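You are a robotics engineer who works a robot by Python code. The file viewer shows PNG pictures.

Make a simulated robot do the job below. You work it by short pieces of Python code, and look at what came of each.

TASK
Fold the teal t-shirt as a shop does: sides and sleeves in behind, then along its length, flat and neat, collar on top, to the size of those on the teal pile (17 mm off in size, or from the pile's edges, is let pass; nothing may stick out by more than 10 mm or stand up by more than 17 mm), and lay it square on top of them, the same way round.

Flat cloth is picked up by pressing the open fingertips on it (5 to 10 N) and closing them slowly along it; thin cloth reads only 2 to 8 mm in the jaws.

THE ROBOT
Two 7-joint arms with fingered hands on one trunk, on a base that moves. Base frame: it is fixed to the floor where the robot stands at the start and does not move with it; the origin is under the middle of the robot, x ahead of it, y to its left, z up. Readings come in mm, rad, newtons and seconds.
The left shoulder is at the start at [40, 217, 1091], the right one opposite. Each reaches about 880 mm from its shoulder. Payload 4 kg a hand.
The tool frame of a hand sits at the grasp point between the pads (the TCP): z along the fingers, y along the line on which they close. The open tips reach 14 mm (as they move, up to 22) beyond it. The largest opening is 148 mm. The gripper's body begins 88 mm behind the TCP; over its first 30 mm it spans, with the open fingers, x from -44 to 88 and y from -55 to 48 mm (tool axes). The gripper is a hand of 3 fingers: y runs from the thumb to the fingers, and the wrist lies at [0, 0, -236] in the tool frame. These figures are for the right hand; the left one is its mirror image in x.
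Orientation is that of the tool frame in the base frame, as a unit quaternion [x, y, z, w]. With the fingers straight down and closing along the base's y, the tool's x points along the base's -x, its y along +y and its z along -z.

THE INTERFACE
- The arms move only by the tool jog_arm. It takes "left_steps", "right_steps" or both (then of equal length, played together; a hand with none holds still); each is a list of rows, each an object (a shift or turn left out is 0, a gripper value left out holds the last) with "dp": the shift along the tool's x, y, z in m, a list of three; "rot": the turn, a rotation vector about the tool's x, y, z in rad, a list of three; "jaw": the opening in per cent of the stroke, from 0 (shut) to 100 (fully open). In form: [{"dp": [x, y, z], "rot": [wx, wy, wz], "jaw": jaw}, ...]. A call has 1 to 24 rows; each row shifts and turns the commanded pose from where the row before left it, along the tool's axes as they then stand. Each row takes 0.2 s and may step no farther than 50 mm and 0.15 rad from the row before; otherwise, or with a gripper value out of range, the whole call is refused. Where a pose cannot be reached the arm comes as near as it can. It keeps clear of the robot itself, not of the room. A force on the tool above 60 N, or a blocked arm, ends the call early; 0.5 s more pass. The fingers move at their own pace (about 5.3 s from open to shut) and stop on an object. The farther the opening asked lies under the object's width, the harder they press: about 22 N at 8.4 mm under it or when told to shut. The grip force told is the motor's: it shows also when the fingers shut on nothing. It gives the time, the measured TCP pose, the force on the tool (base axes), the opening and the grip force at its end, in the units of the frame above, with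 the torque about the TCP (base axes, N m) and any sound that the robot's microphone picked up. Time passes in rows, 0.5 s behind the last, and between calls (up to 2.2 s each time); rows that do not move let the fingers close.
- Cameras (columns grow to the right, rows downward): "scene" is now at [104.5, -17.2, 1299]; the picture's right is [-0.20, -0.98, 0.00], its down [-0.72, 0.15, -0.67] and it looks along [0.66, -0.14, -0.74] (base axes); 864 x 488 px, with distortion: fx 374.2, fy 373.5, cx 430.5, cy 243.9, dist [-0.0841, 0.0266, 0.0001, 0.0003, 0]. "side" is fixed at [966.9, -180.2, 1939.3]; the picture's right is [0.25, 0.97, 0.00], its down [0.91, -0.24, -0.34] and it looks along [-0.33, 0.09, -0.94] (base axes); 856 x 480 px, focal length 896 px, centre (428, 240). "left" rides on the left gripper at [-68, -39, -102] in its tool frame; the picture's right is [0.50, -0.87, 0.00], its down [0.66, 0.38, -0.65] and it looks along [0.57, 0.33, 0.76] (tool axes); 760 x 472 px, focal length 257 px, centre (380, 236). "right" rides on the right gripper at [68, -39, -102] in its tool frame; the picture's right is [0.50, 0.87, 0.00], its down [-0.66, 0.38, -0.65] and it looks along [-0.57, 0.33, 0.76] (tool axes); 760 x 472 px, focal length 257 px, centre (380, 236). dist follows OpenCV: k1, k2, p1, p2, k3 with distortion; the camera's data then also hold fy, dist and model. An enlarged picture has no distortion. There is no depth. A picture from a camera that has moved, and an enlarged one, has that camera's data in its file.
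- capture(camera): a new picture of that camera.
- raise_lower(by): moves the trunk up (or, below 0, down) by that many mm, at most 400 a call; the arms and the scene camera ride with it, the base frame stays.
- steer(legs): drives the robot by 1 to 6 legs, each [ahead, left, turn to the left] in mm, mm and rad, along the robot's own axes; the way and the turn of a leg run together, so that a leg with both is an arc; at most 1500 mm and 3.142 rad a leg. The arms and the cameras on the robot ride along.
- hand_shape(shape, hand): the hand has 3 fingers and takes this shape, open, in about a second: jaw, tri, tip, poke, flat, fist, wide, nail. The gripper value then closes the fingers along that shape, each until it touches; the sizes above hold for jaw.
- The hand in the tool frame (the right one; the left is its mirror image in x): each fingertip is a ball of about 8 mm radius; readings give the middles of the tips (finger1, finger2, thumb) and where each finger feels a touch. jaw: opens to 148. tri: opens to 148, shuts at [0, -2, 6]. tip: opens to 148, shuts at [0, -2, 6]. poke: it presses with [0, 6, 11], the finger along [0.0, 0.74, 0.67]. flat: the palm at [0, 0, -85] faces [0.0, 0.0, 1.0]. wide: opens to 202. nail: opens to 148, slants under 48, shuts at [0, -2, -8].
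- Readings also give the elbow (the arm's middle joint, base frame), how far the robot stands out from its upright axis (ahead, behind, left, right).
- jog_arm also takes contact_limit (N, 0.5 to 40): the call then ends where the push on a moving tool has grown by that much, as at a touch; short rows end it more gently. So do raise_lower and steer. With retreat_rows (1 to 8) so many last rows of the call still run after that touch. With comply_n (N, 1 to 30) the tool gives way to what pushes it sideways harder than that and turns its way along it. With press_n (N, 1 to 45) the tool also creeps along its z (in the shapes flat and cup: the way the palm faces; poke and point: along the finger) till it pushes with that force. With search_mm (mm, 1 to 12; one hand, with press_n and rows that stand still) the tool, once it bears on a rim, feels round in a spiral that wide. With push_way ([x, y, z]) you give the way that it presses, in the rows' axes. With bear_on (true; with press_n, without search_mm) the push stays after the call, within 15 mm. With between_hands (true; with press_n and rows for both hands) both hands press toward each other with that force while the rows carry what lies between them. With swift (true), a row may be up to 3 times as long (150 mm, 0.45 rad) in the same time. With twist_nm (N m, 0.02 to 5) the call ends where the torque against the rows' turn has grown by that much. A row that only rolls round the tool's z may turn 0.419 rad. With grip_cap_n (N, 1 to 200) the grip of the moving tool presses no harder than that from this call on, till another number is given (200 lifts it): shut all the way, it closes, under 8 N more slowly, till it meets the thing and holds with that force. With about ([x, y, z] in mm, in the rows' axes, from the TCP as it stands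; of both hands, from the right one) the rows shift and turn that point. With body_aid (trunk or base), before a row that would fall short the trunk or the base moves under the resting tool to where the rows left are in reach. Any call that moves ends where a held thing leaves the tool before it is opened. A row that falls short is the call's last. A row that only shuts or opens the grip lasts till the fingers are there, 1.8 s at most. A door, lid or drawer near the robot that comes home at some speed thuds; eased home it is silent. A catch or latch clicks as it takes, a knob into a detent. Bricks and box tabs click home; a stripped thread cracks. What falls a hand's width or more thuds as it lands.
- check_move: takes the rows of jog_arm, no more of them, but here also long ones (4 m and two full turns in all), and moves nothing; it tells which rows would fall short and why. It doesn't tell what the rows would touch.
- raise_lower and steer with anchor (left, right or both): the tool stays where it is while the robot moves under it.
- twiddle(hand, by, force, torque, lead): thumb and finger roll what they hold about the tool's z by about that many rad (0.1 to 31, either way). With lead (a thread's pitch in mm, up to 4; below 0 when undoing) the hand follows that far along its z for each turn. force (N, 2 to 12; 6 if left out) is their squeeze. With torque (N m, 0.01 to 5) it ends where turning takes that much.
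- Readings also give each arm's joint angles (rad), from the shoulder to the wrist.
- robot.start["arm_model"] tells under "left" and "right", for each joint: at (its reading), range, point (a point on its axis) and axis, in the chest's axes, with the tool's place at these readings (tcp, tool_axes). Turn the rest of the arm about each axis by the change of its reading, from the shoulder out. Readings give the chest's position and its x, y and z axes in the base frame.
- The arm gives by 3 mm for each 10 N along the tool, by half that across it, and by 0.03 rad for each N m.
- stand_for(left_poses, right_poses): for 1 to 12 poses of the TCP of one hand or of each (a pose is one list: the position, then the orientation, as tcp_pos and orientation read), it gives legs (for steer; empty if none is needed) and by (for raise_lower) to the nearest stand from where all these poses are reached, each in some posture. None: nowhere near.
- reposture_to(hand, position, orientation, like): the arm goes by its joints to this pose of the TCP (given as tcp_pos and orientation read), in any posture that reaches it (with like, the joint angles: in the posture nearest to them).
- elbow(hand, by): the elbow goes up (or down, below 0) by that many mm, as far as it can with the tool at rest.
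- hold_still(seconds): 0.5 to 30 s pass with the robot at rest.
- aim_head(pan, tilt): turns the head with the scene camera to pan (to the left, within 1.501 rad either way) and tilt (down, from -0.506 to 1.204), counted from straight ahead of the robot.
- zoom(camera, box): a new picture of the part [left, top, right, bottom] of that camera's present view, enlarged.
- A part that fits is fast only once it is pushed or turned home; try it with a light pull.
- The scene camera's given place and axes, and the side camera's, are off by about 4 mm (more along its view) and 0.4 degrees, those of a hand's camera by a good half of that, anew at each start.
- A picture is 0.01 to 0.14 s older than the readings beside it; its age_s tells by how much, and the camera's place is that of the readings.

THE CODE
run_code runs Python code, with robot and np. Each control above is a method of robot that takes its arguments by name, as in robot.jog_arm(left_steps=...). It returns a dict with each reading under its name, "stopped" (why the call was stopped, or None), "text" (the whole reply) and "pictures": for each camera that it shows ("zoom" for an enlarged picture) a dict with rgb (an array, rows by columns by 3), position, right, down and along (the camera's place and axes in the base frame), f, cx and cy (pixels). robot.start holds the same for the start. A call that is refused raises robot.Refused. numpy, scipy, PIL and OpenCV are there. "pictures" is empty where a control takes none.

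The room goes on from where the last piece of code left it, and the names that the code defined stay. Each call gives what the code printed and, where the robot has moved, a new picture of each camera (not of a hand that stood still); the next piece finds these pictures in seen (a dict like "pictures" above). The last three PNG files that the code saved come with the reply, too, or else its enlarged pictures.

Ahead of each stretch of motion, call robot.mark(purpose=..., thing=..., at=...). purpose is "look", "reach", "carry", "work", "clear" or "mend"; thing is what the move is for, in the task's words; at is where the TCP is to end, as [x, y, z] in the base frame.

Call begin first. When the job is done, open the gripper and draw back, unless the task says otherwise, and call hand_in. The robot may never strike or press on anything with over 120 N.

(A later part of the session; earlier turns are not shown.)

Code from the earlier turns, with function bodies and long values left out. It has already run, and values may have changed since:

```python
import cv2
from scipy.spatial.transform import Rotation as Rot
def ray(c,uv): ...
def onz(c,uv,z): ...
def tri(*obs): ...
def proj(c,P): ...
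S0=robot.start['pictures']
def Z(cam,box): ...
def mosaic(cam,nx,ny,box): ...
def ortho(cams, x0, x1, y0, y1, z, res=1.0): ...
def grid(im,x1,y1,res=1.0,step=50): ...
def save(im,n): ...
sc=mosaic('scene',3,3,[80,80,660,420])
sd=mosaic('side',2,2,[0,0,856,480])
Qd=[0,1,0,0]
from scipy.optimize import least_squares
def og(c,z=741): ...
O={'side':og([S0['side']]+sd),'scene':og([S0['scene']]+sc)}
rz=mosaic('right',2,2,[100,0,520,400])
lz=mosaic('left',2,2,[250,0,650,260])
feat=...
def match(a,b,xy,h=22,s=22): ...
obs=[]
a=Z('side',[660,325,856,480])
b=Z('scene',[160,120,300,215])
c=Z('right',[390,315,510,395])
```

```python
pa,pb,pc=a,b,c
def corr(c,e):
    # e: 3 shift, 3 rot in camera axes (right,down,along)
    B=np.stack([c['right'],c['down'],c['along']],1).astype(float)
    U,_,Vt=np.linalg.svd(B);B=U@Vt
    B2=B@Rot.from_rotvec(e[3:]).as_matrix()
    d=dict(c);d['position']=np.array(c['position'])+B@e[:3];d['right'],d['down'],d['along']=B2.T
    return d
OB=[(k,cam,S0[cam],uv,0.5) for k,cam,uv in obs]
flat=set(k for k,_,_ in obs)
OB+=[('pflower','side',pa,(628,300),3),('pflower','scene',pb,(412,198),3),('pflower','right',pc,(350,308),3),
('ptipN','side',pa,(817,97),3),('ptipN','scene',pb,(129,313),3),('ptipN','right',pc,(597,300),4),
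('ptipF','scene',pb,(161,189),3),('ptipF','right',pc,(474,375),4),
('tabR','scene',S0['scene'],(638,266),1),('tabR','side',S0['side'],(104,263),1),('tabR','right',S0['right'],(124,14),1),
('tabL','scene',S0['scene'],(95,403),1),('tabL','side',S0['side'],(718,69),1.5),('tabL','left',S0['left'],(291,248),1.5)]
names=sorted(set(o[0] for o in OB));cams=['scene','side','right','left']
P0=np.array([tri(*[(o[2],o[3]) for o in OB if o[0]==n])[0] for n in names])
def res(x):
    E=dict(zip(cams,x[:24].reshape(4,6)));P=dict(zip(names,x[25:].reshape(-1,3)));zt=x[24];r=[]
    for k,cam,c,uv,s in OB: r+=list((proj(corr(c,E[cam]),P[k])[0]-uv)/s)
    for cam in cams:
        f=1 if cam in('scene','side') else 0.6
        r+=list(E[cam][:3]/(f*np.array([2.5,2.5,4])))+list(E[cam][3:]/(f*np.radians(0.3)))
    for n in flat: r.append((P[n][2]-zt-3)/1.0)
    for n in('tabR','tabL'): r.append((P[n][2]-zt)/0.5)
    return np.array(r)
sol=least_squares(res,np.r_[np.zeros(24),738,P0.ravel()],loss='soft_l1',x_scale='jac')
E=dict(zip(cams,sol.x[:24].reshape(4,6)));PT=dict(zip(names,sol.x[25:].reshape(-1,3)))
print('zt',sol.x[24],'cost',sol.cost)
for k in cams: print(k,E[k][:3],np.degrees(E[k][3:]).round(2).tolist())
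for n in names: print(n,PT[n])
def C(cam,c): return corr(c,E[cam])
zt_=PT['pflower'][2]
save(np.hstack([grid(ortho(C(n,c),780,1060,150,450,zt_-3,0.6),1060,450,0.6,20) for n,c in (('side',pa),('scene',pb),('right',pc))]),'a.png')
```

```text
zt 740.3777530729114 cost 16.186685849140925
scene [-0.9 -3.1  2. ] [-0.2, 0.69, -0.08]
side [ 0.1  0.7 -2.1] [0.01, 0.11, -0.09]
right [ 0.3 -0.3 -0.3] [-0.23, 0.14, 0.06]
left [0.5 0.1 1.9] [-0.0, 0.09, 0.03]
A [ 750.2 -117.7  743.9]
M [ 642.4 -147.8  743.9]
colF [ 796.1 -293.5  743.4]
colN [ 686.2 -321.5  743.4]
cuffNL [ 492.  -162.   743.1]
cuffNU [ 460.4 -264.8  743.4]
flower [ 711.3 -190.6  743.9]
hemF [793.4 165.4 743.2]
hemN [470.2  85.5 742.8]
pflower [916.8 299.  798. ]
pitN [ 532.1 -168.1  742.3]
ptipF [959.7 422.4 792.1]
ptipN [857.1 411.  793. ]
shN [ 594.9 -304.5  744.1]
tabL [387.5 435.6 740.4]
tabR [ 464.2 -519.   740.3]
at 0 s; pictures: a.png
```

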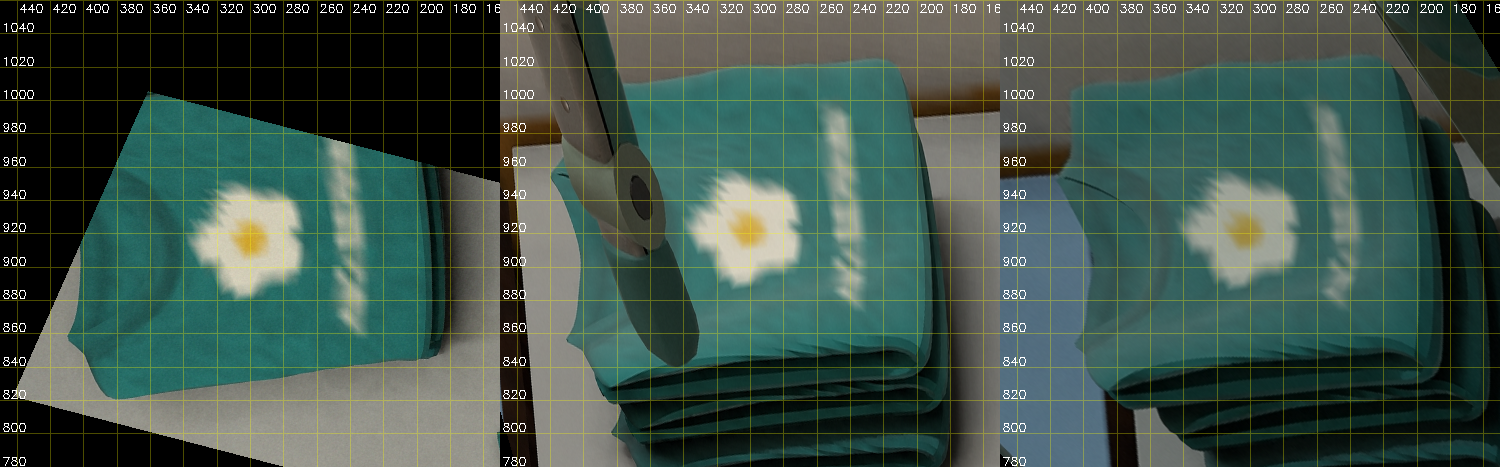

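```python
AM=robot.start['arm_model']
def nrm(v): v=np.array(v,float); return v/np.linalg.norm(v)
print(AM['left']['tool_axes'])
def fk(h,q,jac=False):
    m=AM[h];R=np.eye(3);t=np.zeros(3);ax=[];pt=[]
    for i in range(7):
        a=nrm(m['axis'][i]);p=np.array(m['point'][i])
        ax.append(R@a);pt.append(R@p+t)
        Ri=Rot.from_rotvec(a*(q[i]-m['at'][i])).as_matrix()
        t=R@(p-Ri@p)+t;R=R@Ri
    P=R@np.array(m['tcp'])+t;T=R@np.array(m['tool_axes']).T
    if jac:
        J=np.array([np.r_[np.cross(a,P-p),a*200] for a,p in zip(ax,pt)]).T
        return P,T,J,pt
    return P,T,pt
def ik(h,P,T,q0,it=150):
    q=np.array(q0,float);rg=np.array(AM[h]['range']);lo=rg[:,0]+0.05;hi=rg[:,1]-0.05
    for k in range(it):
        p,t,J,pt=fk(h,q,True)
        e=np.r_[P-p,200*Rot.from_matrix(T@t.T).as_rotvec()]
        if np.linalg.norm(e)<0.3:break
        act=np.ones(7)
        for _ in range(2):
            Jw=J*act;dq=Jw.T@np.linalg.solve(Jw@Jw.T+100*np.eye(6),e)
            act=np.where(((q<=lo)&(dq<0))|((q>=hi)&(dq>0)),0,act)
        dq*=min(1,0.15/max(1e-9,abs(dq).max()));q=np.clip(q+dq,lo,hi)
    return q,np.linalg.norm(e),pt
def Rz(a): return Rot.from_euler('z',a,degrees=True).as_matrix()
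def ori(yaw,tilt=0,tdir=None):
    # yaw: azimuth of the thumb side; tilt: fingers lean toward azimuth tdir
    T=Rz(yaw)@np.array([[0,-1,0],[-1,0,0],[0,0,-1.]])
    if tdir is None: tdir=yaw
    ax=Rz(tdir)@np.array([0,-1.,0])
    return Rot.from_rotvec(ax*np.radians(tilt)).as_matrix()@T
def test(h,base,P,T,q0=None,show=True):
    bx,by,bh,bz=base;Rb=Rz(bh);o=np.array([bx,by,0])+Rb@np.array([4.2,-0.7,1090+bz])
    if q0 is None:q0=AM[h]['at']
    q,e,pt=ik(h,Rb.T@(np.array(P)-o),Rb.T@T,q0)
    if show: print(h,np.array(P),'err %.1f'%e,np.round(q,2).tolist(),'elbow',(Rb@pt[3]+o).round())
    return q,e
O0=np.array([631.8,125.45]);eu=nrm([0.245,-0.9695]);ev=np.array([-eu[1],eu[0]])
def UV(u,v): return O0+u*eu+v*ev
print(ori(14.2).round(2), UV(28,90),UV(403,90))
for base in [(160,0,4.6,0),(160,0,4.6,-100),(160,-30,4.6,-100)]:
    print(base)
    test('left',base,[*UV(28,90),760],ori(14.2));test('right',base,[*UV(403,90),760],ori(14.2))
    test('left',base,[780,130,1130],ori(10,45));test('right',base,[850,-240,1130],ori(10,45))
    test('left',base,[490,130,770],ori(5,30));test('right',base,[520,-240,770],ori(5,30))
print('pile')
for base in [(145,200,4.6,-100),(145,200,4.6,-200)]:
  for tl in (0,15,30,45,60):
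    print(base,tl)
    test('left',base,[845,385,825],ori(7,tl));test('right',base,[865,215,825],ori(7,tl,15));test('left',base,[985,400,825],ori(7,tl));test('right',base,[1000,225,825],ori(7,tl,15))
```

```text
[[-1.0, 0.0012, -0.0082], [0.0012, 1.0, -0.0003], [0.0082, -0.0003, -1.0]]
[[ 0.2 -1.   0. ]
 [-1.  -0.2  0. ]
 [ 0.   0.  -1. ]] [725.9 120.4] [ 817.8 -243.2]
(160, 0, 4.6, 0)
left [725.9 120.4 760. ] err 0.2 [1.39, 0.27, -1.58, 1.24, -2.26, 1.77, 0.59] elbow [ 529.  316. 1029.]
right [ 817.8 -243.2  760. ] err 0.0 [1.44, 0.5, -1.67, 0.87, -2.05, 1.65, -0.29] elbow [ 559. -335. 1048.]
left [ 780  130 1130] err 0.0 [1.99, 0.36, -1.52, 1.6, -2.55, 1.91, 0.7] elbow [ 494.  345. 1236.]
right [ 850 -240 1130] err 0.0 [1.94, 0.81, -1.5, 1.5, -2.23, 1.53, 0.18] elbow [ 488. -437. 1193.]
left [490 130 770] err 29.8 [1.76, 0.12, -2.34, 2.46, -2.81, 1.66, 2.04] elbow [ 541.  271. 1139.]
right [ 520 -240  770] err 48.3 [0.93, 1.22, -1.35, 2.46, -2.81, 1.56, 0.81] elbow [ 371. -534. 1005.]
(160, 0, 4.6, -100)
left [725.9 120.4 760. ] err 0.0 [1.58, 0.29, -1.58, 1.29, -2.18, 1.91, 0.55] elbow [533. 323. 995.]
right [ 817.8 -243.2  760. ] err 0.2 [1.63, 0.53, -1.71, 0.94, -2.04, 1.83, -0.34] elbow [ 558. -345. 1008.]
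left [ 780  130 1130] err 0.0 [2.16, 0.29, -1.52, 1.34, -2.41, 1.94, 0.49] elbow [ 471.  317. 1193.]
right [ 850 -240 1130] err 0.1 [2.12, 0.69, -1.51, 1.23, -2.16, 1.67, -0.04] elbow [ 487. -401. 1150.]
left [490 130 770] err 45.5 [1.54, 0.36, -1.56, 2.46, -2.78, 2.4, 1.18] elbow [525. 346. 982.]
right [ 520 -240  770] err 62.8 [0.92, 1.12, -0.76, 2.46, -2.57, 2.14, 0.4] elbow [ 397. -519.  903.]
(160, -30, 4.6, -100)
left [725.9 120.4 760. ] err 0.2 [1.58, 0.35, -1.58, 1.31, -2.17, 1.91, 0.51] elbow [526. 315. 996.]
right [ 817.8 -243.2  760. ] err 0.0 [1.63, 0.48, -1.7, 0.94, -2.04, 1.83, -0.29] elbow [ 564. -359. 1008.]
left [ 780  130 1130] err 0.0 [2.16, 0.35, -1.51, 1.37, -2.4, 1.93, 0.46] elbow [ 465.  310. 1189.]
right [ 850 -240 1130] err 0.0 [2.11, 0.64, -1.51, 1.24, -2.18, 1.68, 0.02] elbow [ 495. -416. 1155.]
left [490 130 770] err 53.8 [1.5, 0.48, -1.49, 2.46, -2.77, 2.39, 1.05] elbow [505. 359. 969.]
right [ 520 -240  770] err 65.4 [0.98, 0.93, -0.79, 2.46, -2.81, 2.46, 0.32] elbow [ 447. -505.  879.]
pile
(145, 200, 4.6, -100) 0
left [845 385 825] err 25.1 [1.72, -0.04, -2.0, 0.23, -1.71, 1.87, -0.3] elbow [ 530.  385. 1023.]
right [865 215 825] err 38.5 [1.72, -0.12, -1.92, 0.33, -1.74, 1.76, -0.16] elbow [ 546.  107. 1028.]
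left [985 400 825] err 118.7 [1.65, -0.07, -1.89, 0.08, -1.67, 1.53, -0.26] elbow [ 532.  417. 1020.]
right [1000  225  825] err 131.1 [1.64, -0.16, -1.71, 0.12, -1.85, 1.53, -0.21] elbow [ 555.   79. 1017.]
(145, 200, 4.6, -100) 15
left [845 385 825] err 0.1 [1.67, 0.17, -1.6, 0.74, -2.17, 1.72, 0.09] elbow [ 526.  481. 1030.]
right [865 215 825] err 0.1 [1.67, -0.1, -1.58, 0.36, -2.1, 1.69, -0.09] elbow [ 554.   82. 1027.]
left [985 400 825] err 81.2 [1.62, -0.08, -1.77, 0.08, -1.8, 1.36, -0.17] elbow [ 533.  414. 1010.]
right [1000  225  825] err 93.2 [1.61, -0.15, -1.6, 0.14, -1.94, 1.34, -0.12] elbow [ 556.   77. 1006.]
(145, 200, 4.6, -100) 30
left [845 385 825] err 0.0 [1.61, 0.35, -1.52, 1.21, -2.44, 1.58, 0.47] elbow [ 510.  545. 1008.]
right [865 215 825] err 0.0 [1.62, 0.2, -1.54, 1.07, -2.31, 1.46, 0.46] elbow [ 567.  -25. 1011.]
left [985 400 825] err 45.3 [1.6, -0.01, -1.67, 0.26, -1.98, 1.17, 0.04] elbow [532. 390. 998.]
right [1000  225  825] err 54.9 [1.58, -0.15, -1.53, 0.15, -1.99, 1.12, -0.02] elbow [557.  76. 996.]
(145, 200, 4.6, -100) 45
left [845 385 825] err 0.2 [1.52, 0.45, -1.49, 1.5, -2.78, 1.52, 0.73] elbow [497. 576. 977.]
right [865 215 825] err 0.0 [1.58, 0.32, -1.59, 1.39, -2.59, 1.3, 0.83] elbow [563. -70. 994.]
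left [985 400 825] err 7.7 [1.56, -0.1, -1.48, 0.1, -2.14, 0.93, 0.09] elbow [533. 406. 988.]
right [1000  225  825] err 17.7 [1.55, -0.14, -1.6, 0.17, -1.91, 0.86, 0.1] elbow [557.  74. 987.]
(145, 200, 4.6, -100) 60
left [845 385 825] err 0.2 [2.0, 0.26, -2.45, 1.66, -2.81, 1.02, 1.85] elbow [ 495.  520. 1119.]
right [865 215 825] err 0.3 [1.92, 0.21, -2.33, 1.57, -2.81, 0.88, 1.87] elbow [ 551.  -39. 1097.]
left [985 400 825] err 0.0 [1.43, 0.18, -1.38, 0.77, -2.81, 0.93, 0.7] elbow [525. 483. 945.]
right [1000  225  825] err 0.1 [1.47, 0.05, -1.49, 0.62, -2.48, 0.71, 0.68] elbow [564.  28. 957.]
(145, 200, 4.6, -200) 0
left [845 385 825] err 37.2 [1.85, -0.1, -2.15, 0.08, -1.62, 2.06, -0.48] elbow [519. 405. 989.]
right [865 215 825] err 51.7 [1.87, -0.15, -1.97, 0.23, -1.7, 1.94, -0.3] elbow [533. 118. 977.]
left [985 400 825] err 127.4 [1.79, -0.07, -1.95, 0.08, -1.63, 1.65, -0.31] elbow [524. 416. 971.]
right [1000  225  825] err 138.7 [1.79, -0.15, -1.77, 0.12, -1.78, 1.64, -0.25] elbow [548.  77. 969.]
(145, 200, 4.6, -200) 15
left [845 385 825] err 0.1 [1.84, 0.06, -1.66, 0.47, -2.1, 1.88, -0.15] elbow [519. 439. 988.]
right [865 215 825] err 10.2 [1.83, -0.2, -1.81, 0.11, -1.86, 1.82, -0.3] elbow [539.  95. 984.]
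left [985 400 825] err 88.6 [1.77, -0.08, -1.83, 0.08, -1.75, 1.48, -0.23] elbow [526. 414. 962.]
right [1000  225  825] err 99.4 [1.75, -0.14, -1.65, 0.14, -1.89, 1.45, -0.16] elbow [551.  75. 958.]
(145, 200, 4.6, -200) 30
left [845 385 825] err 0.0 [1.79, 0.31, -1.54, 1.11, -2.33, 1.69, 0.34] elbow [506. 531. 972.]
right [865 215 825] err 0.0 [1.78, 0.15, -1.52, 0.96, -2.23, 1.6, 0.31] elbow [559. -10. 972.]
left [985 400 825] err 51.1 [1.74, -0.09, -1.69, 0.08, -1.91, 1.3, -0.13] elbow [528. 410. 953.]
right [1000  225  825] err 60.1 [1.72, -0.14, -1.55, 0.16, -1.96, 1.24, -0.07] elbow [553.  73. 949.]
(145, 200, 4.6, -200) 45
left [845 385 825] err 0.0 [1.72, 0.43, -1.49, 1.44, -2.62, 1.61, 0.62] elbow [496. 570. 944.]
right [865 215 825] err 0.0 [1.73, 0.3, -1.52, 1.34, -2.46, 1.42, 0.68] elbow [559. -64. 952.]
left [985 400 825] err 13.5 [1.71, -0.08, -1.54, 0.14, -2.09, 1.09, 0.02] elbow [529. 413. 943.]
right [1000  225  825] err 22.4 [1.7, -0.14, -1.53, 0.17, -1.97, 1.02, 0.03] elbow [554.  73. 939.]
(145, 200, 4.6, -200) 60
left [845 385 825] err 0.0 [1.81, 0.48, -1.77, 1.66, -2.81, 1.4, 1.07] elbow [483. 588. 966.]
right [865 215 825] err 0.0 [1.7, 0.39, -1.61, 1.57, -2.77, 1.29, 1.03] elbow [556. -94. 936.]
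left [985 400 825] err 0.2 [1.58, 0.17, -1.36, 0.77, -2.71, 1.07, 0.54] elbow [527. 483. 902.]
right [1000  225  825] err 0.0 [1.61, 0.05, -1.42, 0.62, -2.4, 0.87, 0.5] elbow [565.  29. 911.]
at 0 s; pictures: none, as the robot has not moved
```

```python
def span(h,base,y,tilt,z=760):
    ok=[]
    for xs in (np.arange(680,1000,10),np.arange(670,400,-10)):
        q,e=test(h,base,[680,y,z],ori(5,tilt),show=False)
        last=None
        for x in xs:
            q,e=test(h,base,[x,y,z],ori(5,tilt),q,show=False)
            if e>1:break
            last=x
        ok.append(last)
    return ok[::-1]
for bz in (-60,0,60,120):
    base=(140,0,4.6,bz)
    print(base,[ (tl,span('left',base,150,tl),span('right',base,-200,tl)) for tl in (0,15,30,45)])
```

```text
(140, 0, 4.6, -60) [(0, [np.int64(440), np.int64(800)], [np.int64(480), np.int64(840)]), (15, [np.int64(500), np.int64(860)], [np.int64(540), np.int64(900)]), (30, [np.int64(550), np.int64(910)], [np.int64(590), np.int64(950)]), (45, [None, None], [None, None])]
(140, 0, 4.6, 0) [(0, [np.int64(420), np.int64(790)], [np.int64(470), np.int64(830)]), (15, [np.int64(480), np.int64(850)], [np.int64(520), np.int64(890)]), (30, [np.int64(580), np.int64(900)], [np.int64(640), np.int64(940)]), (45, [None, None], [None, None])]
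(140, 0, 4.6, 60) [(0, [np.int64(410), np.int64(780)], [np.int64(440), np.int64(820)]), (15, [np.int64(460), np.int64(840)], [np.int64(520), np.int64(880)]), (30, [np.int64(630), np.int64(890)], [None, np.int64(930)]), (45, [None, None], [None, None])]
(140, 0, 4.6, 120) [(0, [np.int64(410), np.int64(760)], [np.int64(410), np.int64(800)]), (15, [np.int64(500), np.int64(820)], [np.int64(550), np.int64(860)]), (30, [np.int64(660), np.int64(870)], [None, None]), (45, [None, None], [None, None])]
at 0 s; pictures: none, as the robot has not moved
```

```python
ST=robot.start
def show(r,keys=('tcp_pos','force','gripper_width','grip_force','elbow')):
    print('t',r.get('time_s'),'stopped',r.get('stopped'))
    for h in('left','right'):
        print(' ',h,*[f"{k}={r.get(h+'_'+k)}" for k in keys],'q',np.round(r[h+'_joint angles'],2).tolist())
    print('  base',r['robot x, y, heading'],'chest',r['chest position'],'out',r['stands out'])
def pose(h):
    return np.array(ST[h+'_tcp_pos'],float),Rot.from_quat(ST[h+'_orientation']).as_matrix()
def upd(r,quiet=False):
    global ST
    ST=r
    if not quiet: show(r)
    return r
robot.mark(purpose='reach',thing='teal t-shirt',at=[726,120,755])
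r=upd(robot.steer(legs=[[158,63,0.077]]))
print(r['text'])
```

```text
t 2.4 stopped None
  left tcp_pos=[703.8, 241.4, 1050.1] force=[0.6, 0.1, 0.1] gripper_width=147.9 grip_force=0.0 elbow=[487.0, 418.0, 1244.0] q [2.04, 0.37, -1.76, 1.26, -1.86, 2.08, -1.4]
  right tcp_pos=[561.9, -132.3, 1020.4] force=[0.2, 0.9, -0.5] gripper_width=147.9 grip_force=0.0 elbow=[483.0, -382.0, 1158.0] q [1.8, 0.87, -1.27, 2.09, -2.13, 2.44, 1.94]
  base [159.1, 71.0, 0.077] chest [161.7, 69.6, 1090.0] out [650.0, 280.0, 400.0, 550.0]
time_s: 2.4
left_tcp_pos: [703.8, 241.4, 1050.1]
left_orientation: [-0.038, 0.999, 0.001, -0.001]
left_force: [0.6, 0.1, 0.1]
left_torque: [0.01, 0.1, 0.02]
left_gripper_width: 147.9
left_grip_force: 0.0
left_shape: jaw
left_fingertips: [[-70.7, 40.3, 5.7], [71.2, 40.7, 5.2], [-0.3, -81.7, 5.9]]
left_joint angles: [2.039, 0.372, -1.765, 1.262, -1.861, 2.08, -1.405]
left_elbow: [487.0, 418.0, 1244.0]
right_tcp_pos: [561.9, -132.3, 1020.4]
right_orientation: [-0.038, 0.999, 0.001, -0.001]
right_force: [0.2, 0.9, -0.5]
right_torque: [-0.14, 0.04, 0.0]
right_gripper_width: 147.9
right_grip_force: 0.0
right_shape: jaw
right_fingertips: [[70.5, 40.3, 6.1], [-70.9, 41.5, 5.3], [-0.3, -82.0, 5.9]]
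right_joint angles: [1.801, 0.866, -1.267, 2.091, -2.128, 2.438, 1.944]
right_elbow: [483.0, -382.0, 1158.0]
trunk travel left (down, up): [-261.0, 245.0]
robot x, y, heading: [159.1, 71.0, 0.077]
stands out: [650.0, 280.0, 400.0, 550.0]
chest position: [161.7, 69.6, 1090.0]
chest axes: [[0.997, 0.0777, -0.0041], [-0.0777, 0.997, 0.0008], [0.0042, -0.0005, 1.0]]
head pan, tilt: [-0.204, 0.826]
at 2 s; pictures: scene, right, left, side
```

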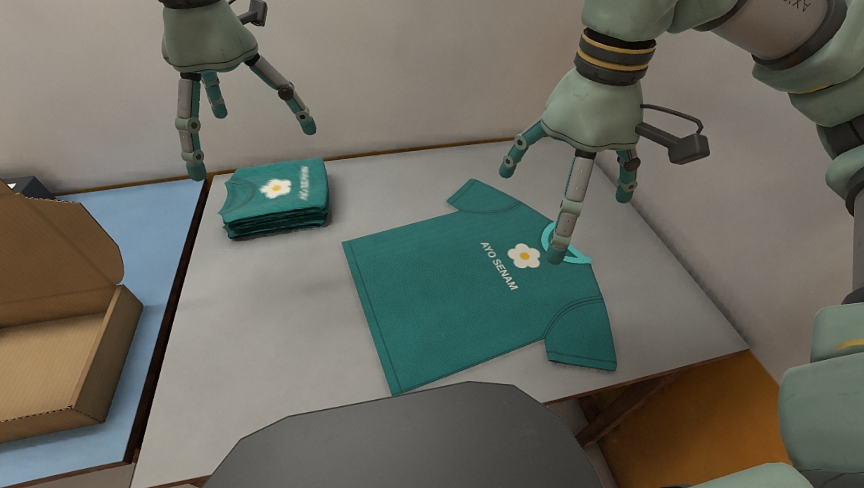

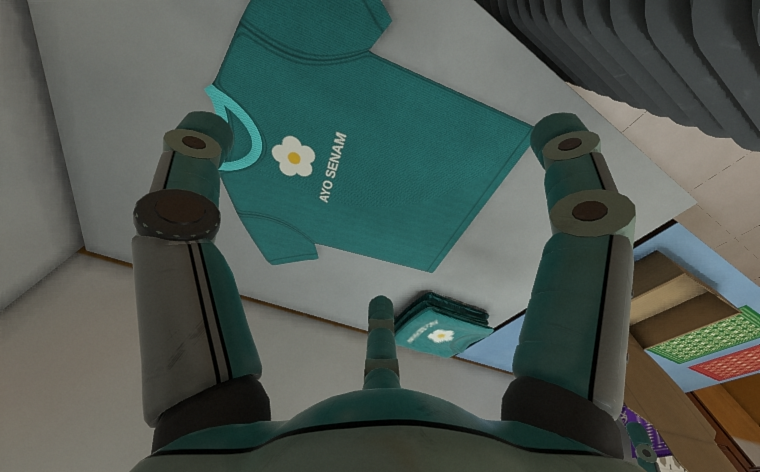

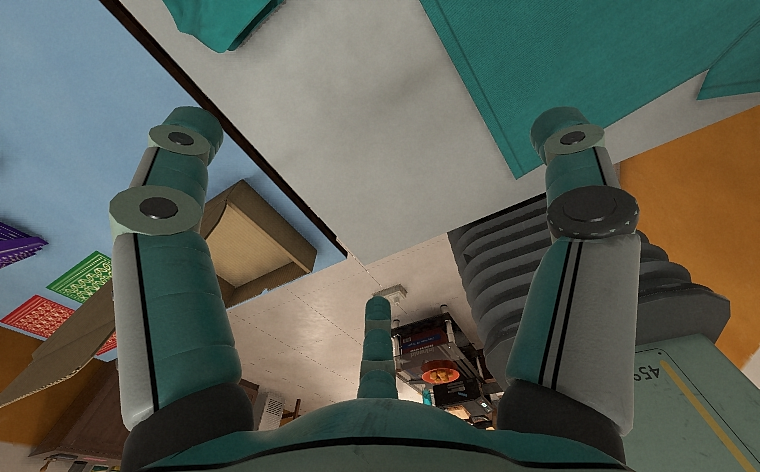

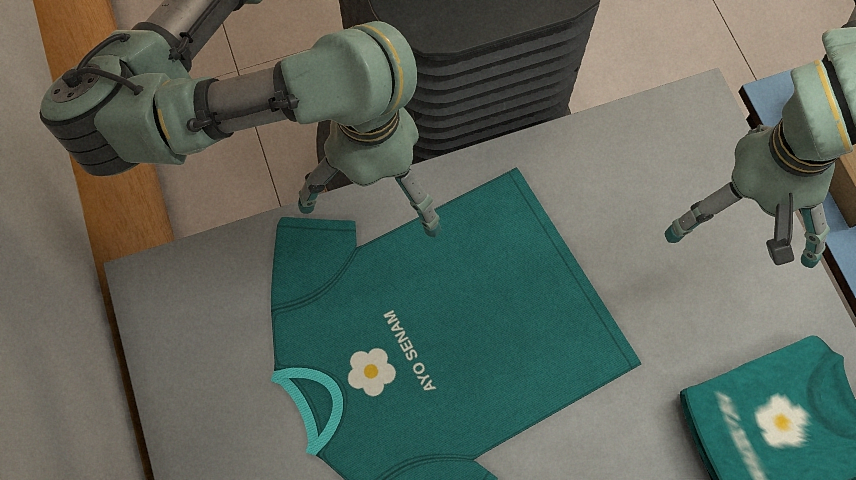

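```python
def CZ(cam,box): return C(cam,Z(cam,box))
p2=CZ('scene',[205,150,345,250]);p2r=CZ('right',[385,280,505,365])
ref_scene=C('scene',seen['scene'])
save(p2['rgb'],'b.png')
save(np.hstack([grid(ortho(c,780,1060,150,450,796,0.6),1060,450,0.6,20) for c in (C('side',pa),p2,p2r)]),'a.png')
s2=[C('scene',c) for c in mosaic('scene',2,2,[330,160,640,400])]
a_=cv2.cvtColor(ortho([C('side',c) for c in sd],350,1150,-560,520,743.5),cv2.COLOR_RGB2GRAY).astype(np.float32)
b_=cv2.cvtColor(ortho(s2,350,1150,-560,520,743.5),cv2.COLOR_RGB2GRAY).astype(np.float32)
for k in('hemF','pitN','flower','shN','A'):
    p,m=match(a_,b_,feat[k]);print(k,p-feat[k],round(m,2))
from scipy.spatial.transform import Slerp
from scipy.interpolate import PchipInterpolator
def rows_from(h,Ps,Ts,jaws=None,start=None):
    P,T=start if start is not None else pose(h);out=[]
    for i,(p,t) in enumerate(zip(Ps,Ts)):
        row={'dp':(T.T@(np.array(p)-P)/1000).tolist(),'rot':Rot.from_matrix(T.T@t).as_rotvec().tolist()}
        if jaws is not None and jaws[i] is not None: row['jaw']=float(jaws[i])
        out.append(row);P,T=np.array(p,float),t
    return out
def ease(n,a=0.2):
    t=np.linspace(0,1,n+1);tt=np.linspace(0,1,1001)
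    v=np.minimum(1,np.minimum(tt,1-tt)/a+0.15);s=np.cumsum(v);s=(s-s[0])/(s[-1]-s[0])
    return np.interp(t,tt,s)[1:]
def path(h,wps,n,knots=None,start=None,a=0.2):
    P,T=start if start is not None else pose(h)
    Ps=np.array([P]+[np.array(w[0],float) for w in wps]);Ts=[T]+[w[1] for w in wps]
    if knots is None:
        d=np.r_[0,np.cumsum(np.linalg.norm(np.diff(Ps,axis=0),axis=1)+1e-3)];knots=d/d[-1]
    s=np.clip(ease(n,a),0,1)
    pp=PchipInterpolator(knots,Ps)(s)
    tt=Slerp(knots,Rot.from_matrix(np.array(Ts)))(s).as_matrix()
    return pp,tt
def mk(h,wps,n,jaw=None,knots=None,a=0.2):
    pp,tt=path(h,wps,n,knots,a=a)
    return rows_from(h,pp,tt,None if jaw is None else ([jaw]*n if np.isscalar(jaw) else jaw))
def mx(rows): return round(max(np.linalg.norm(r['dp']) for r in rows)*1000,1),round(max(np.linalg.norm(r['rot']) for r in rows),3)
A=UV(28,90);B=UV(403,90);T1=ori(14.2)
L=mk('left',[([*(A+[0,15]),860],ori(0)),([*A,780],T1)],20,31)
R=mk('right',[([*(B+[-35,12]),860],ori(0)),([*B,780],T1)],20,31,knots=[0,0.75,1])
L=mk('left',[([*(A+[0,15]),850],ori(0)),([*A,780],T1)],20,31,knots=[0,0.8,1])
R=mk('right',[([*(B+[-30,12]),850],ori(0)),([*B,780],T1)],20,31,knots=[0,0.8,1])
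print(mx(L),mx(R));print(robot.check_move(left_steps=L,right_steps=R)['text'])
```

```text
hemF [-0.4 -0. ] 0.97
pitN [-2.3  1.7] 0.76
flower [ 0.8 -0.1] 0.98
shN [0.9 0.9] 0.98
A [ 1.  -0.2] 0.89
(np.float64(20.4), np.float64(0.109)) (np.float64(23.8), np.float64(0.109))
every row is in reach
left fingertips at the last pose, as now bent (base frame): [[668.0, 180.0, 775.0], [703.0, 42.0, 775.0], [805.0, 141.0, 775.0]]
right fingertips at the last pose, as now bent (base frame): [[795.0, -321.0, 776.0], [760.0, -184.0, 776.0], [897.0, -222.0, 776.0]]
at 2 s; pictures: scene, side, b.png, a.png
```

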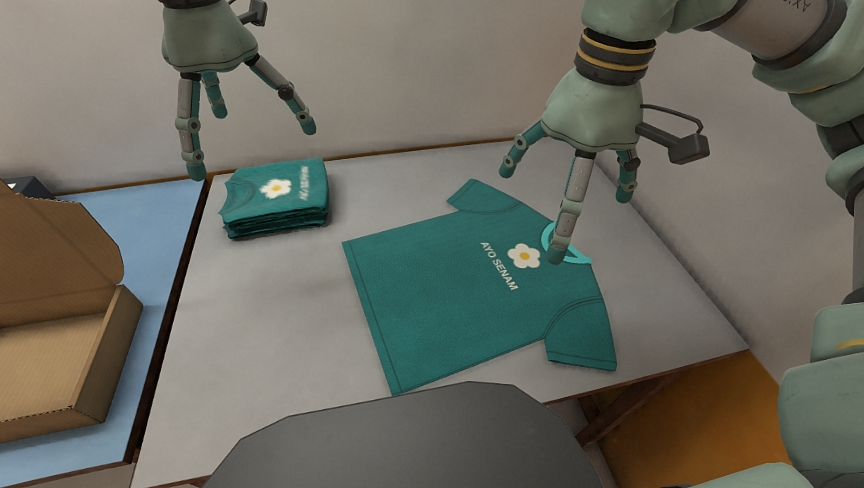

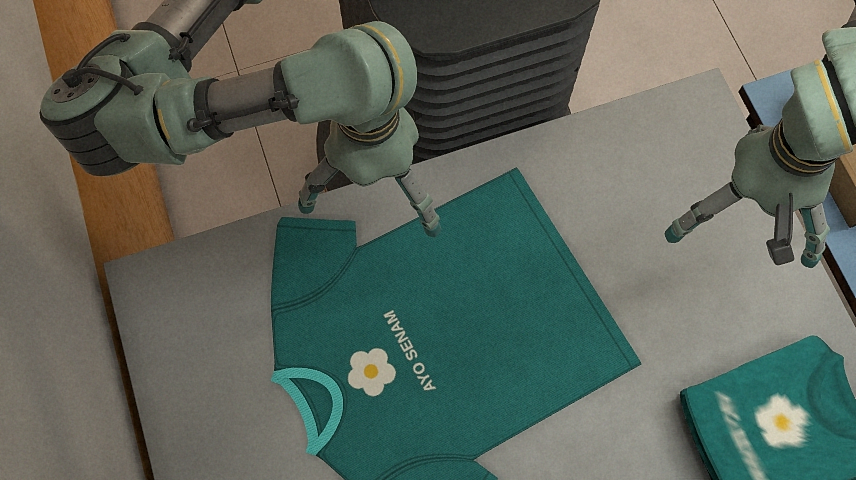

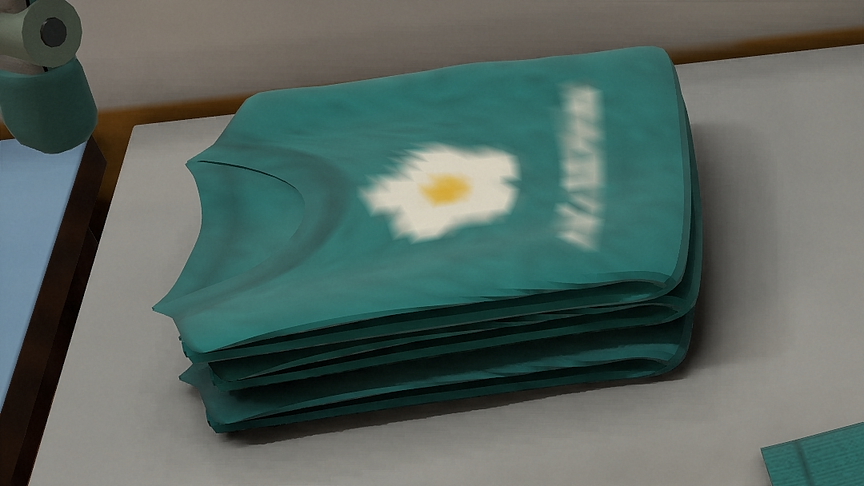

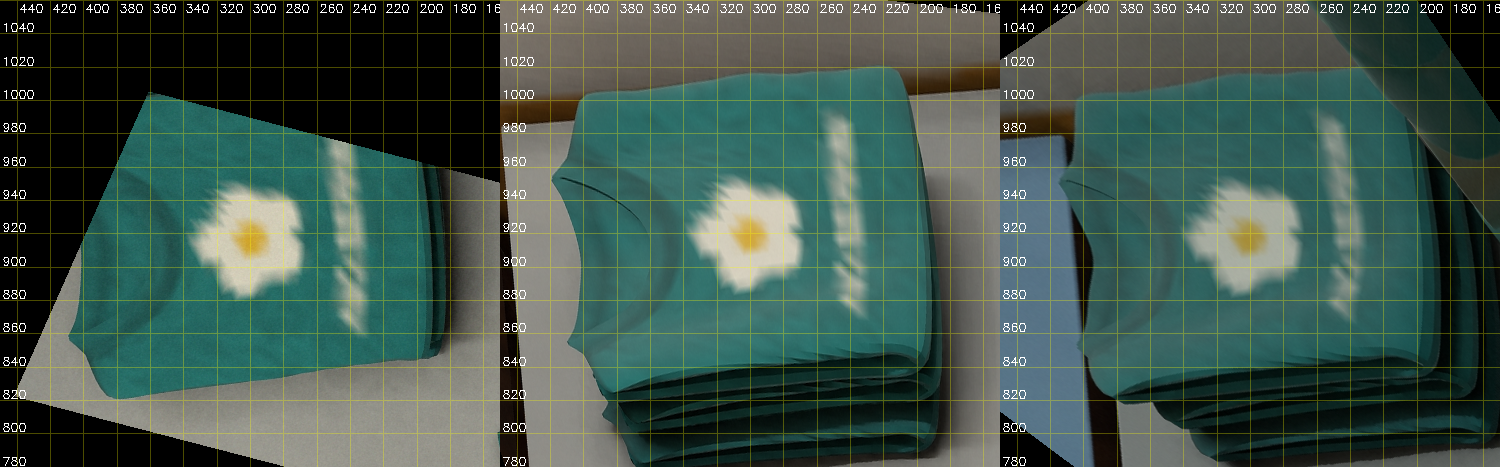

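```python
robot.mark(purpose='reach',thing='teal t-shirt',at=[float(A[0]),float(A[1]),762])
r=upd(robot.jog_arm(left_steps=L,right_steps=R))
for h in('left','right'):
    print(r[h+'_fingertips'],r[h+'_orientation'],Rot.from_matrix(T1.T@pose(h)[1]).as_rotvec().round(4).tolist())
print(A,B)
```

```text
t 7.8 stopped None
  left tcp_pos=[725.7, 120.6, 781.2] force=[0.3, -0.1, 0.3] gripper_width=45.9 grip_force=0.1 elbow=[541.0, 333.0, 1046.0] q [1.45, 0.13, -1.59, 1.18, -2.24, 1.8, 0.66]
  right tcp_pos=[817.4, -242.0, 781.8] force=[0.1, 1.0, -1.1] gripper_width=45.3 grip_force=0.0 elbow=[543.0, -302.0, 1065.0] q [1.5, 0.61, -1.69, 0.86, -2.02, 1.69, -0.43]
  base [159.1, 70.9, 0.077] chest [163.1, 69.1, 1090.4] out [710.0, 280.0, 300.0, 470.0]
[[-27.2, 15.1, 6.7], [26.2, 14.4, 6.5], [0.3, -31.0, 6.1]] [0.788, -0.616, -0.002, 0.0] [-0.0025, -0.0032, 0.004]
[[26.1, 15.0, 6.2], [-26.0, 15.7, 5.9], [-0.5, -31.4, 5.6]] [0.789, -0.615, -0.001, 0.0] [-0.0012, -0.0016, 0.0012]
[725.9 120.4] [ 817.8 -243.2]
at 8 s; pictures: scene, right, left, side
```

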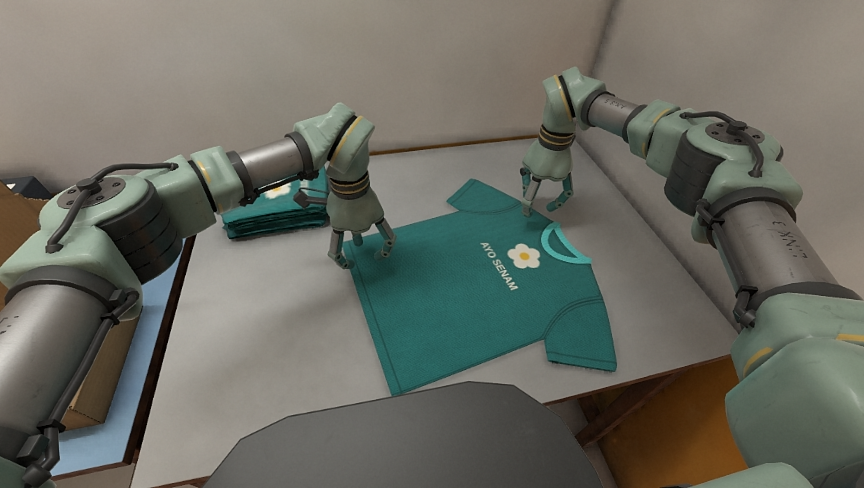

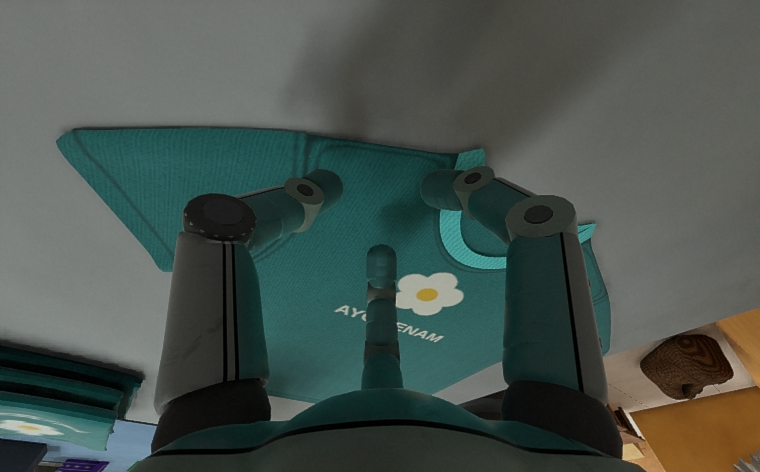

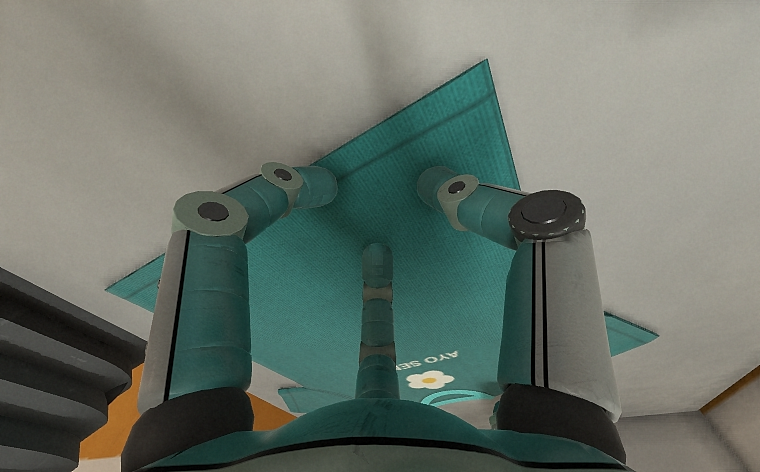

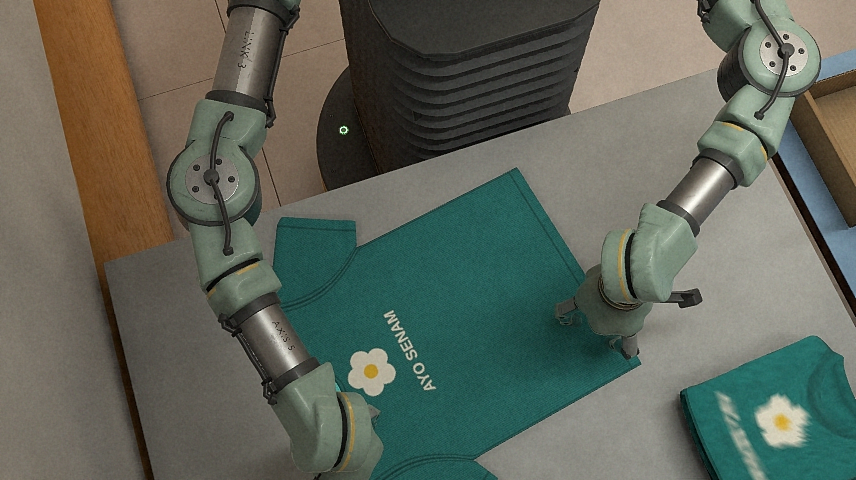

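```python
L=mk('left',[([*A,761],T1)],4);R=mk('right',[([*B,761],T1)],4)
r=upd(robot.jog_arm(left_steps=L,right_steps=R))
still=[{'dp':[0,0,0]}]*6
r=upd(robot.jog_arm(left_steps=still,right_steps=still,press_n=7))
print(r['text'])
```

```text
t 9.1 stopped None
  left tcp_pos=[726.5, 120.9, 760.9] force=[0.5, 0.2, 0.5] gripper_width=45.9 grip_force=0.1 elbow=[539.0, 332.0, 1033.0] q [1.41, 0.12, -1.6, 1.16, -2.26, 1.76, 0.68]
  right tcp_pos=[818.0, -243.5, 760.8] force=[-0.7, -0.2, -0.4] gripper_width=45.3 grip_force=0.1 elbow=[544.0, -297.0, 1052.0] q [1.46, 0.6, -1.68, 0.83, -2.02, 1.65, -0.43]
  base [159.1, 70.9, 0.077] chest [163.2, 69.2, 1090.4] out [710.0, 280.0, 300.0, 460.0]
t 10.9 stopped None
  left tcp_pos=[725.5, 120.8, 756.5] force=[0.4, 0.3, 8.1] gripper_width=45.9 grip_force=0.1 elbow=[539.0, 330.0, 1029.0] q [1.4, 0.12, -1.6, 1.15, -2.26, 1.75, 0.68]
  right tcp_pos=[818.4, -243.6, 755.8] force=[-0.7, -0.3, 8.1] gripper_width=46.2 grip_force=0.0 elbow=[545.0, -293.0, 1048.0] q [1.45, 0.58, -1.68, 0.79, -2.01, 1.64, -0.45]
  base [159.0, 70.9, 0.077] chest [160.8, 69.6, 1090.5] out [710.0, 280.0, 300.0, 460.0]
time_s: 10.9
left_tcp_pos: [725.5, 120.8, 756.5]
left_orientation: [0.791, -0.612, 0.002, -0.002]
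left_force: [0.4, 0.3, 8.1]
left_mean force: [0.36, 0.25, 5.13]
left_torque: [0.02, 0.19, 0.02]
left_gripper_width: 45.9
left_grip_force: 0.1
left_shape: jaw
left_fingertips: [[-27.2, 15.1, 6.7], [27.9, 15.6, 5.4], [0.3, -31.0, 6.1]]
left_joint angles: [1.403, 0.117, -1.597, 1.148, -2.255, 1.754, 0.675]
left_elbow: [539.0, 330.0, 1029.0]
right_tcp_pos: [818.4, -243.6, 755.8]
right_orientation: [0.789, -0.615, -0.001, -0.001]
right_force: [-0.7, -0.3, 8.1]
right_mean force: [-0.45, -0.34, 4.85]
right_torque: [-0.18, 0.16, 0.04]
right_gripper_width: 46.2
right_grip_force: 0.0
right_shape: jaw
right_fingertips: [[27.2, 16.2, 6.2], [-26.1, 15.8, 6.8], [-0.5, -31.4, 5.6]]
right_joint angles: [1.447, 0.579, -1.679, 0.791, -2.011, 1.637, -0.449]
right_elbow: [545.0, -293.0, 1048.0]
left joints allow a turn about the tool's z of: [3.665, -2.618]
right joints allow a turn about the tool's z of: [3.665, -2.443]
trunk travel left (down, up): [-261.0, 245.0]
robot x, y, heading: [159.0, 70.9, 0.077]
stands out: [710.0, 280.0, 300.0, 460.0]
chest position: [160.8, 69.6, 1090.5]
chest axes: [[0.997, 0.0778, -0.0033], [-0.0778, 0.997, 0.0007], [0.0033, -0.0005, 1.0]]
head pan, tilt: [-0.204, 0.826]
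at 11 s; pictures: scene, right, left, side
```

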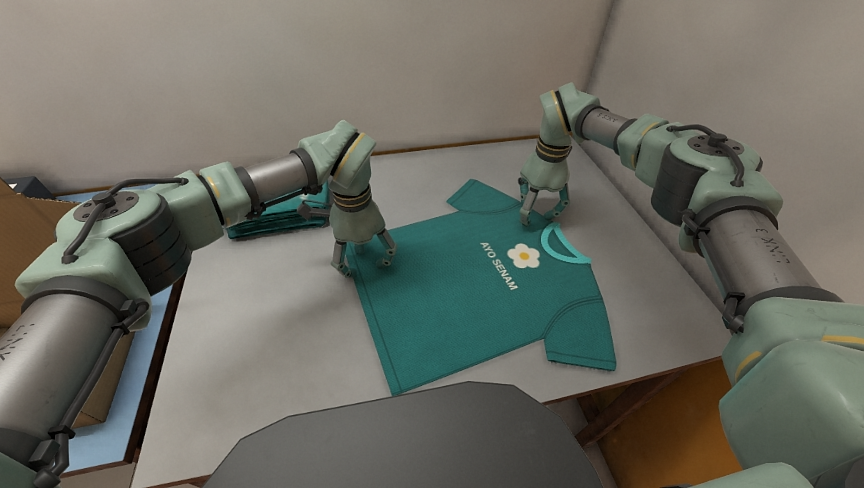

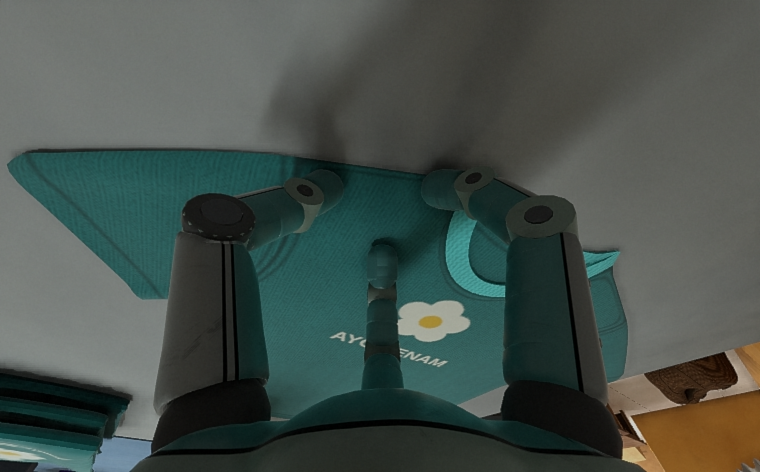

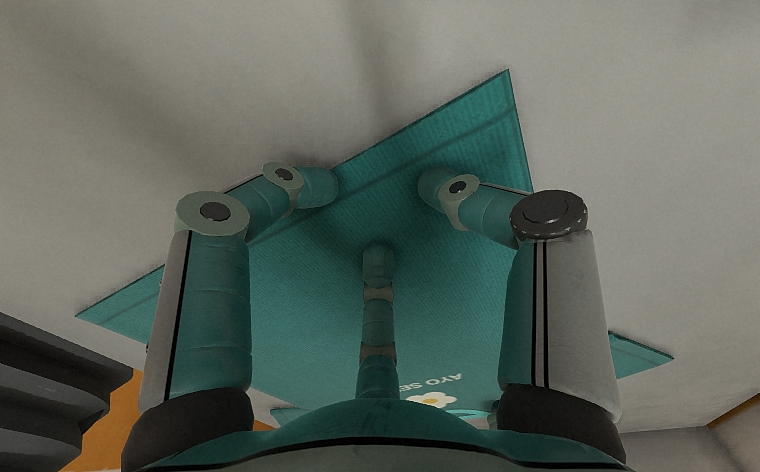

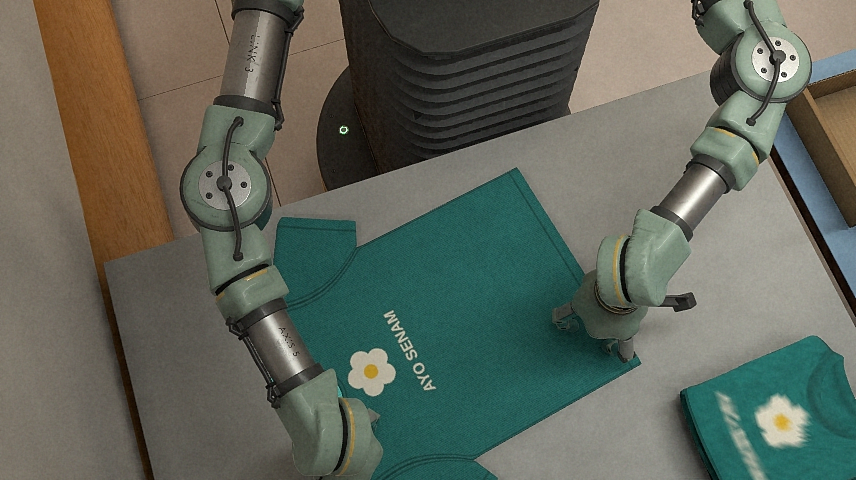

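```python
def closerows(j0): 
    js=list(np.arange(j0-3,8.5,-3))+[0,0,0]
    return [{'dp':[0,0,0],'jaw':float(j)} for j in js]
cr=closerows(31)
r=upd(robot.jog_arm(left_steps=cr,right_steps=cr,press_n=7))
print(r['text'])
a=Z('left',[260,130,500,300]);b=Z('right',[260,130,500,300])
```

```text
t 15.3 stopped None
  left tcp_pos=[726.7, 120.3, 753.0] force=[1.2, -0.7, 7.5] gripper_width=18.6 grip_force=22.1 elbow=[539.0, 330.0, 1027.0] q [1.4, 0.12, -1.6, 1.15, -2.26, 1.74, 0.68]
  right tcp_pos=[818.4, -243.3, 752.3] force=[2.4, 1.9, 6.4] gripper_width=18.0 grip_force=22.0 elbow=[544.0, -295.0, 1046.0] q [1.44, 0.59, -1.68, 0.8, -2.01, 1.62, -0.44]
  base [159.1, 70.9, 0.077] chest [161.6, 69.5, 1090.5] out [710.0, 280.0, 300.0, 460.0]
time_s: 15.3
left_tcp_pos: [726.7, 120.3, 753.0]
left_orientation: [0.791, -0.612, 0.003, -0.003]
left_force: [1.2, -0.7, 7.5]
left_mean force: [0.82, -0.51, 6.19]
left_torque: [-0.04, -0.04, 0.0]
left_gripper_width: 18.6
left_grip_force: 22.1
left_shape: jaw
left_fingertips: [[-7.3, 5.2, 1.8], [7.4, 3.8, 1.6], [0.3, -9.4, 2.1]]
left_joint angles: [1.396, 0.117, -1.597, 1.148, -2.258, 1.745, 0.679]
left_elbow: [539.0, 330.0, 1027.0]
right_tcp_pos: [818.4, -243.3, 752.3]
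right_orientation: [0.789, -0.615, 0.001, -0.003]
right_force: [2.4, 1.9, 6.4]
right_mean force: [0.55, 1.26, 6.24]
right_torque: [-0.11, 0.09, -0.01]
right_gripper_width: 18.0
right_grip_force: 22.0
right_shape: jaw
right_fingertips: [[7.7, 3.7, 2.4], [-8.2, 4.8, 2.2], [-0.5, -9.7, 2.8]]
right_joint angles: [1.44, 0.586, -1.676, 0.805, -2.012, 1.625, -0.435]
right_elbow: [544.0, -295.0, 1046.0]
left joints allow a turn about the tool's z of: [3.665, -2.618]
right joints allow a turn about the tool's z of: [3.665, -2.443]
trunk travel left (down, up): [-261.0, 245.0]
robot x, y, heading: [159.1, 70.9, 0.077]
stands out: [710.0, 280.0, 300.0, 460.0]
chest position: [161.6, 69.5, 1090.5]
chest axes: [[0.997, 0.0778, -0.004], [-0.0778, 0.997, 0.0008], [0.0041, -0.0005, 1.0]]
head pan, tilt: [-0.204, 0.826]
at 15 s; pictures: scene, right, left, side, 055_zoom.png, 056_zoom.png
```

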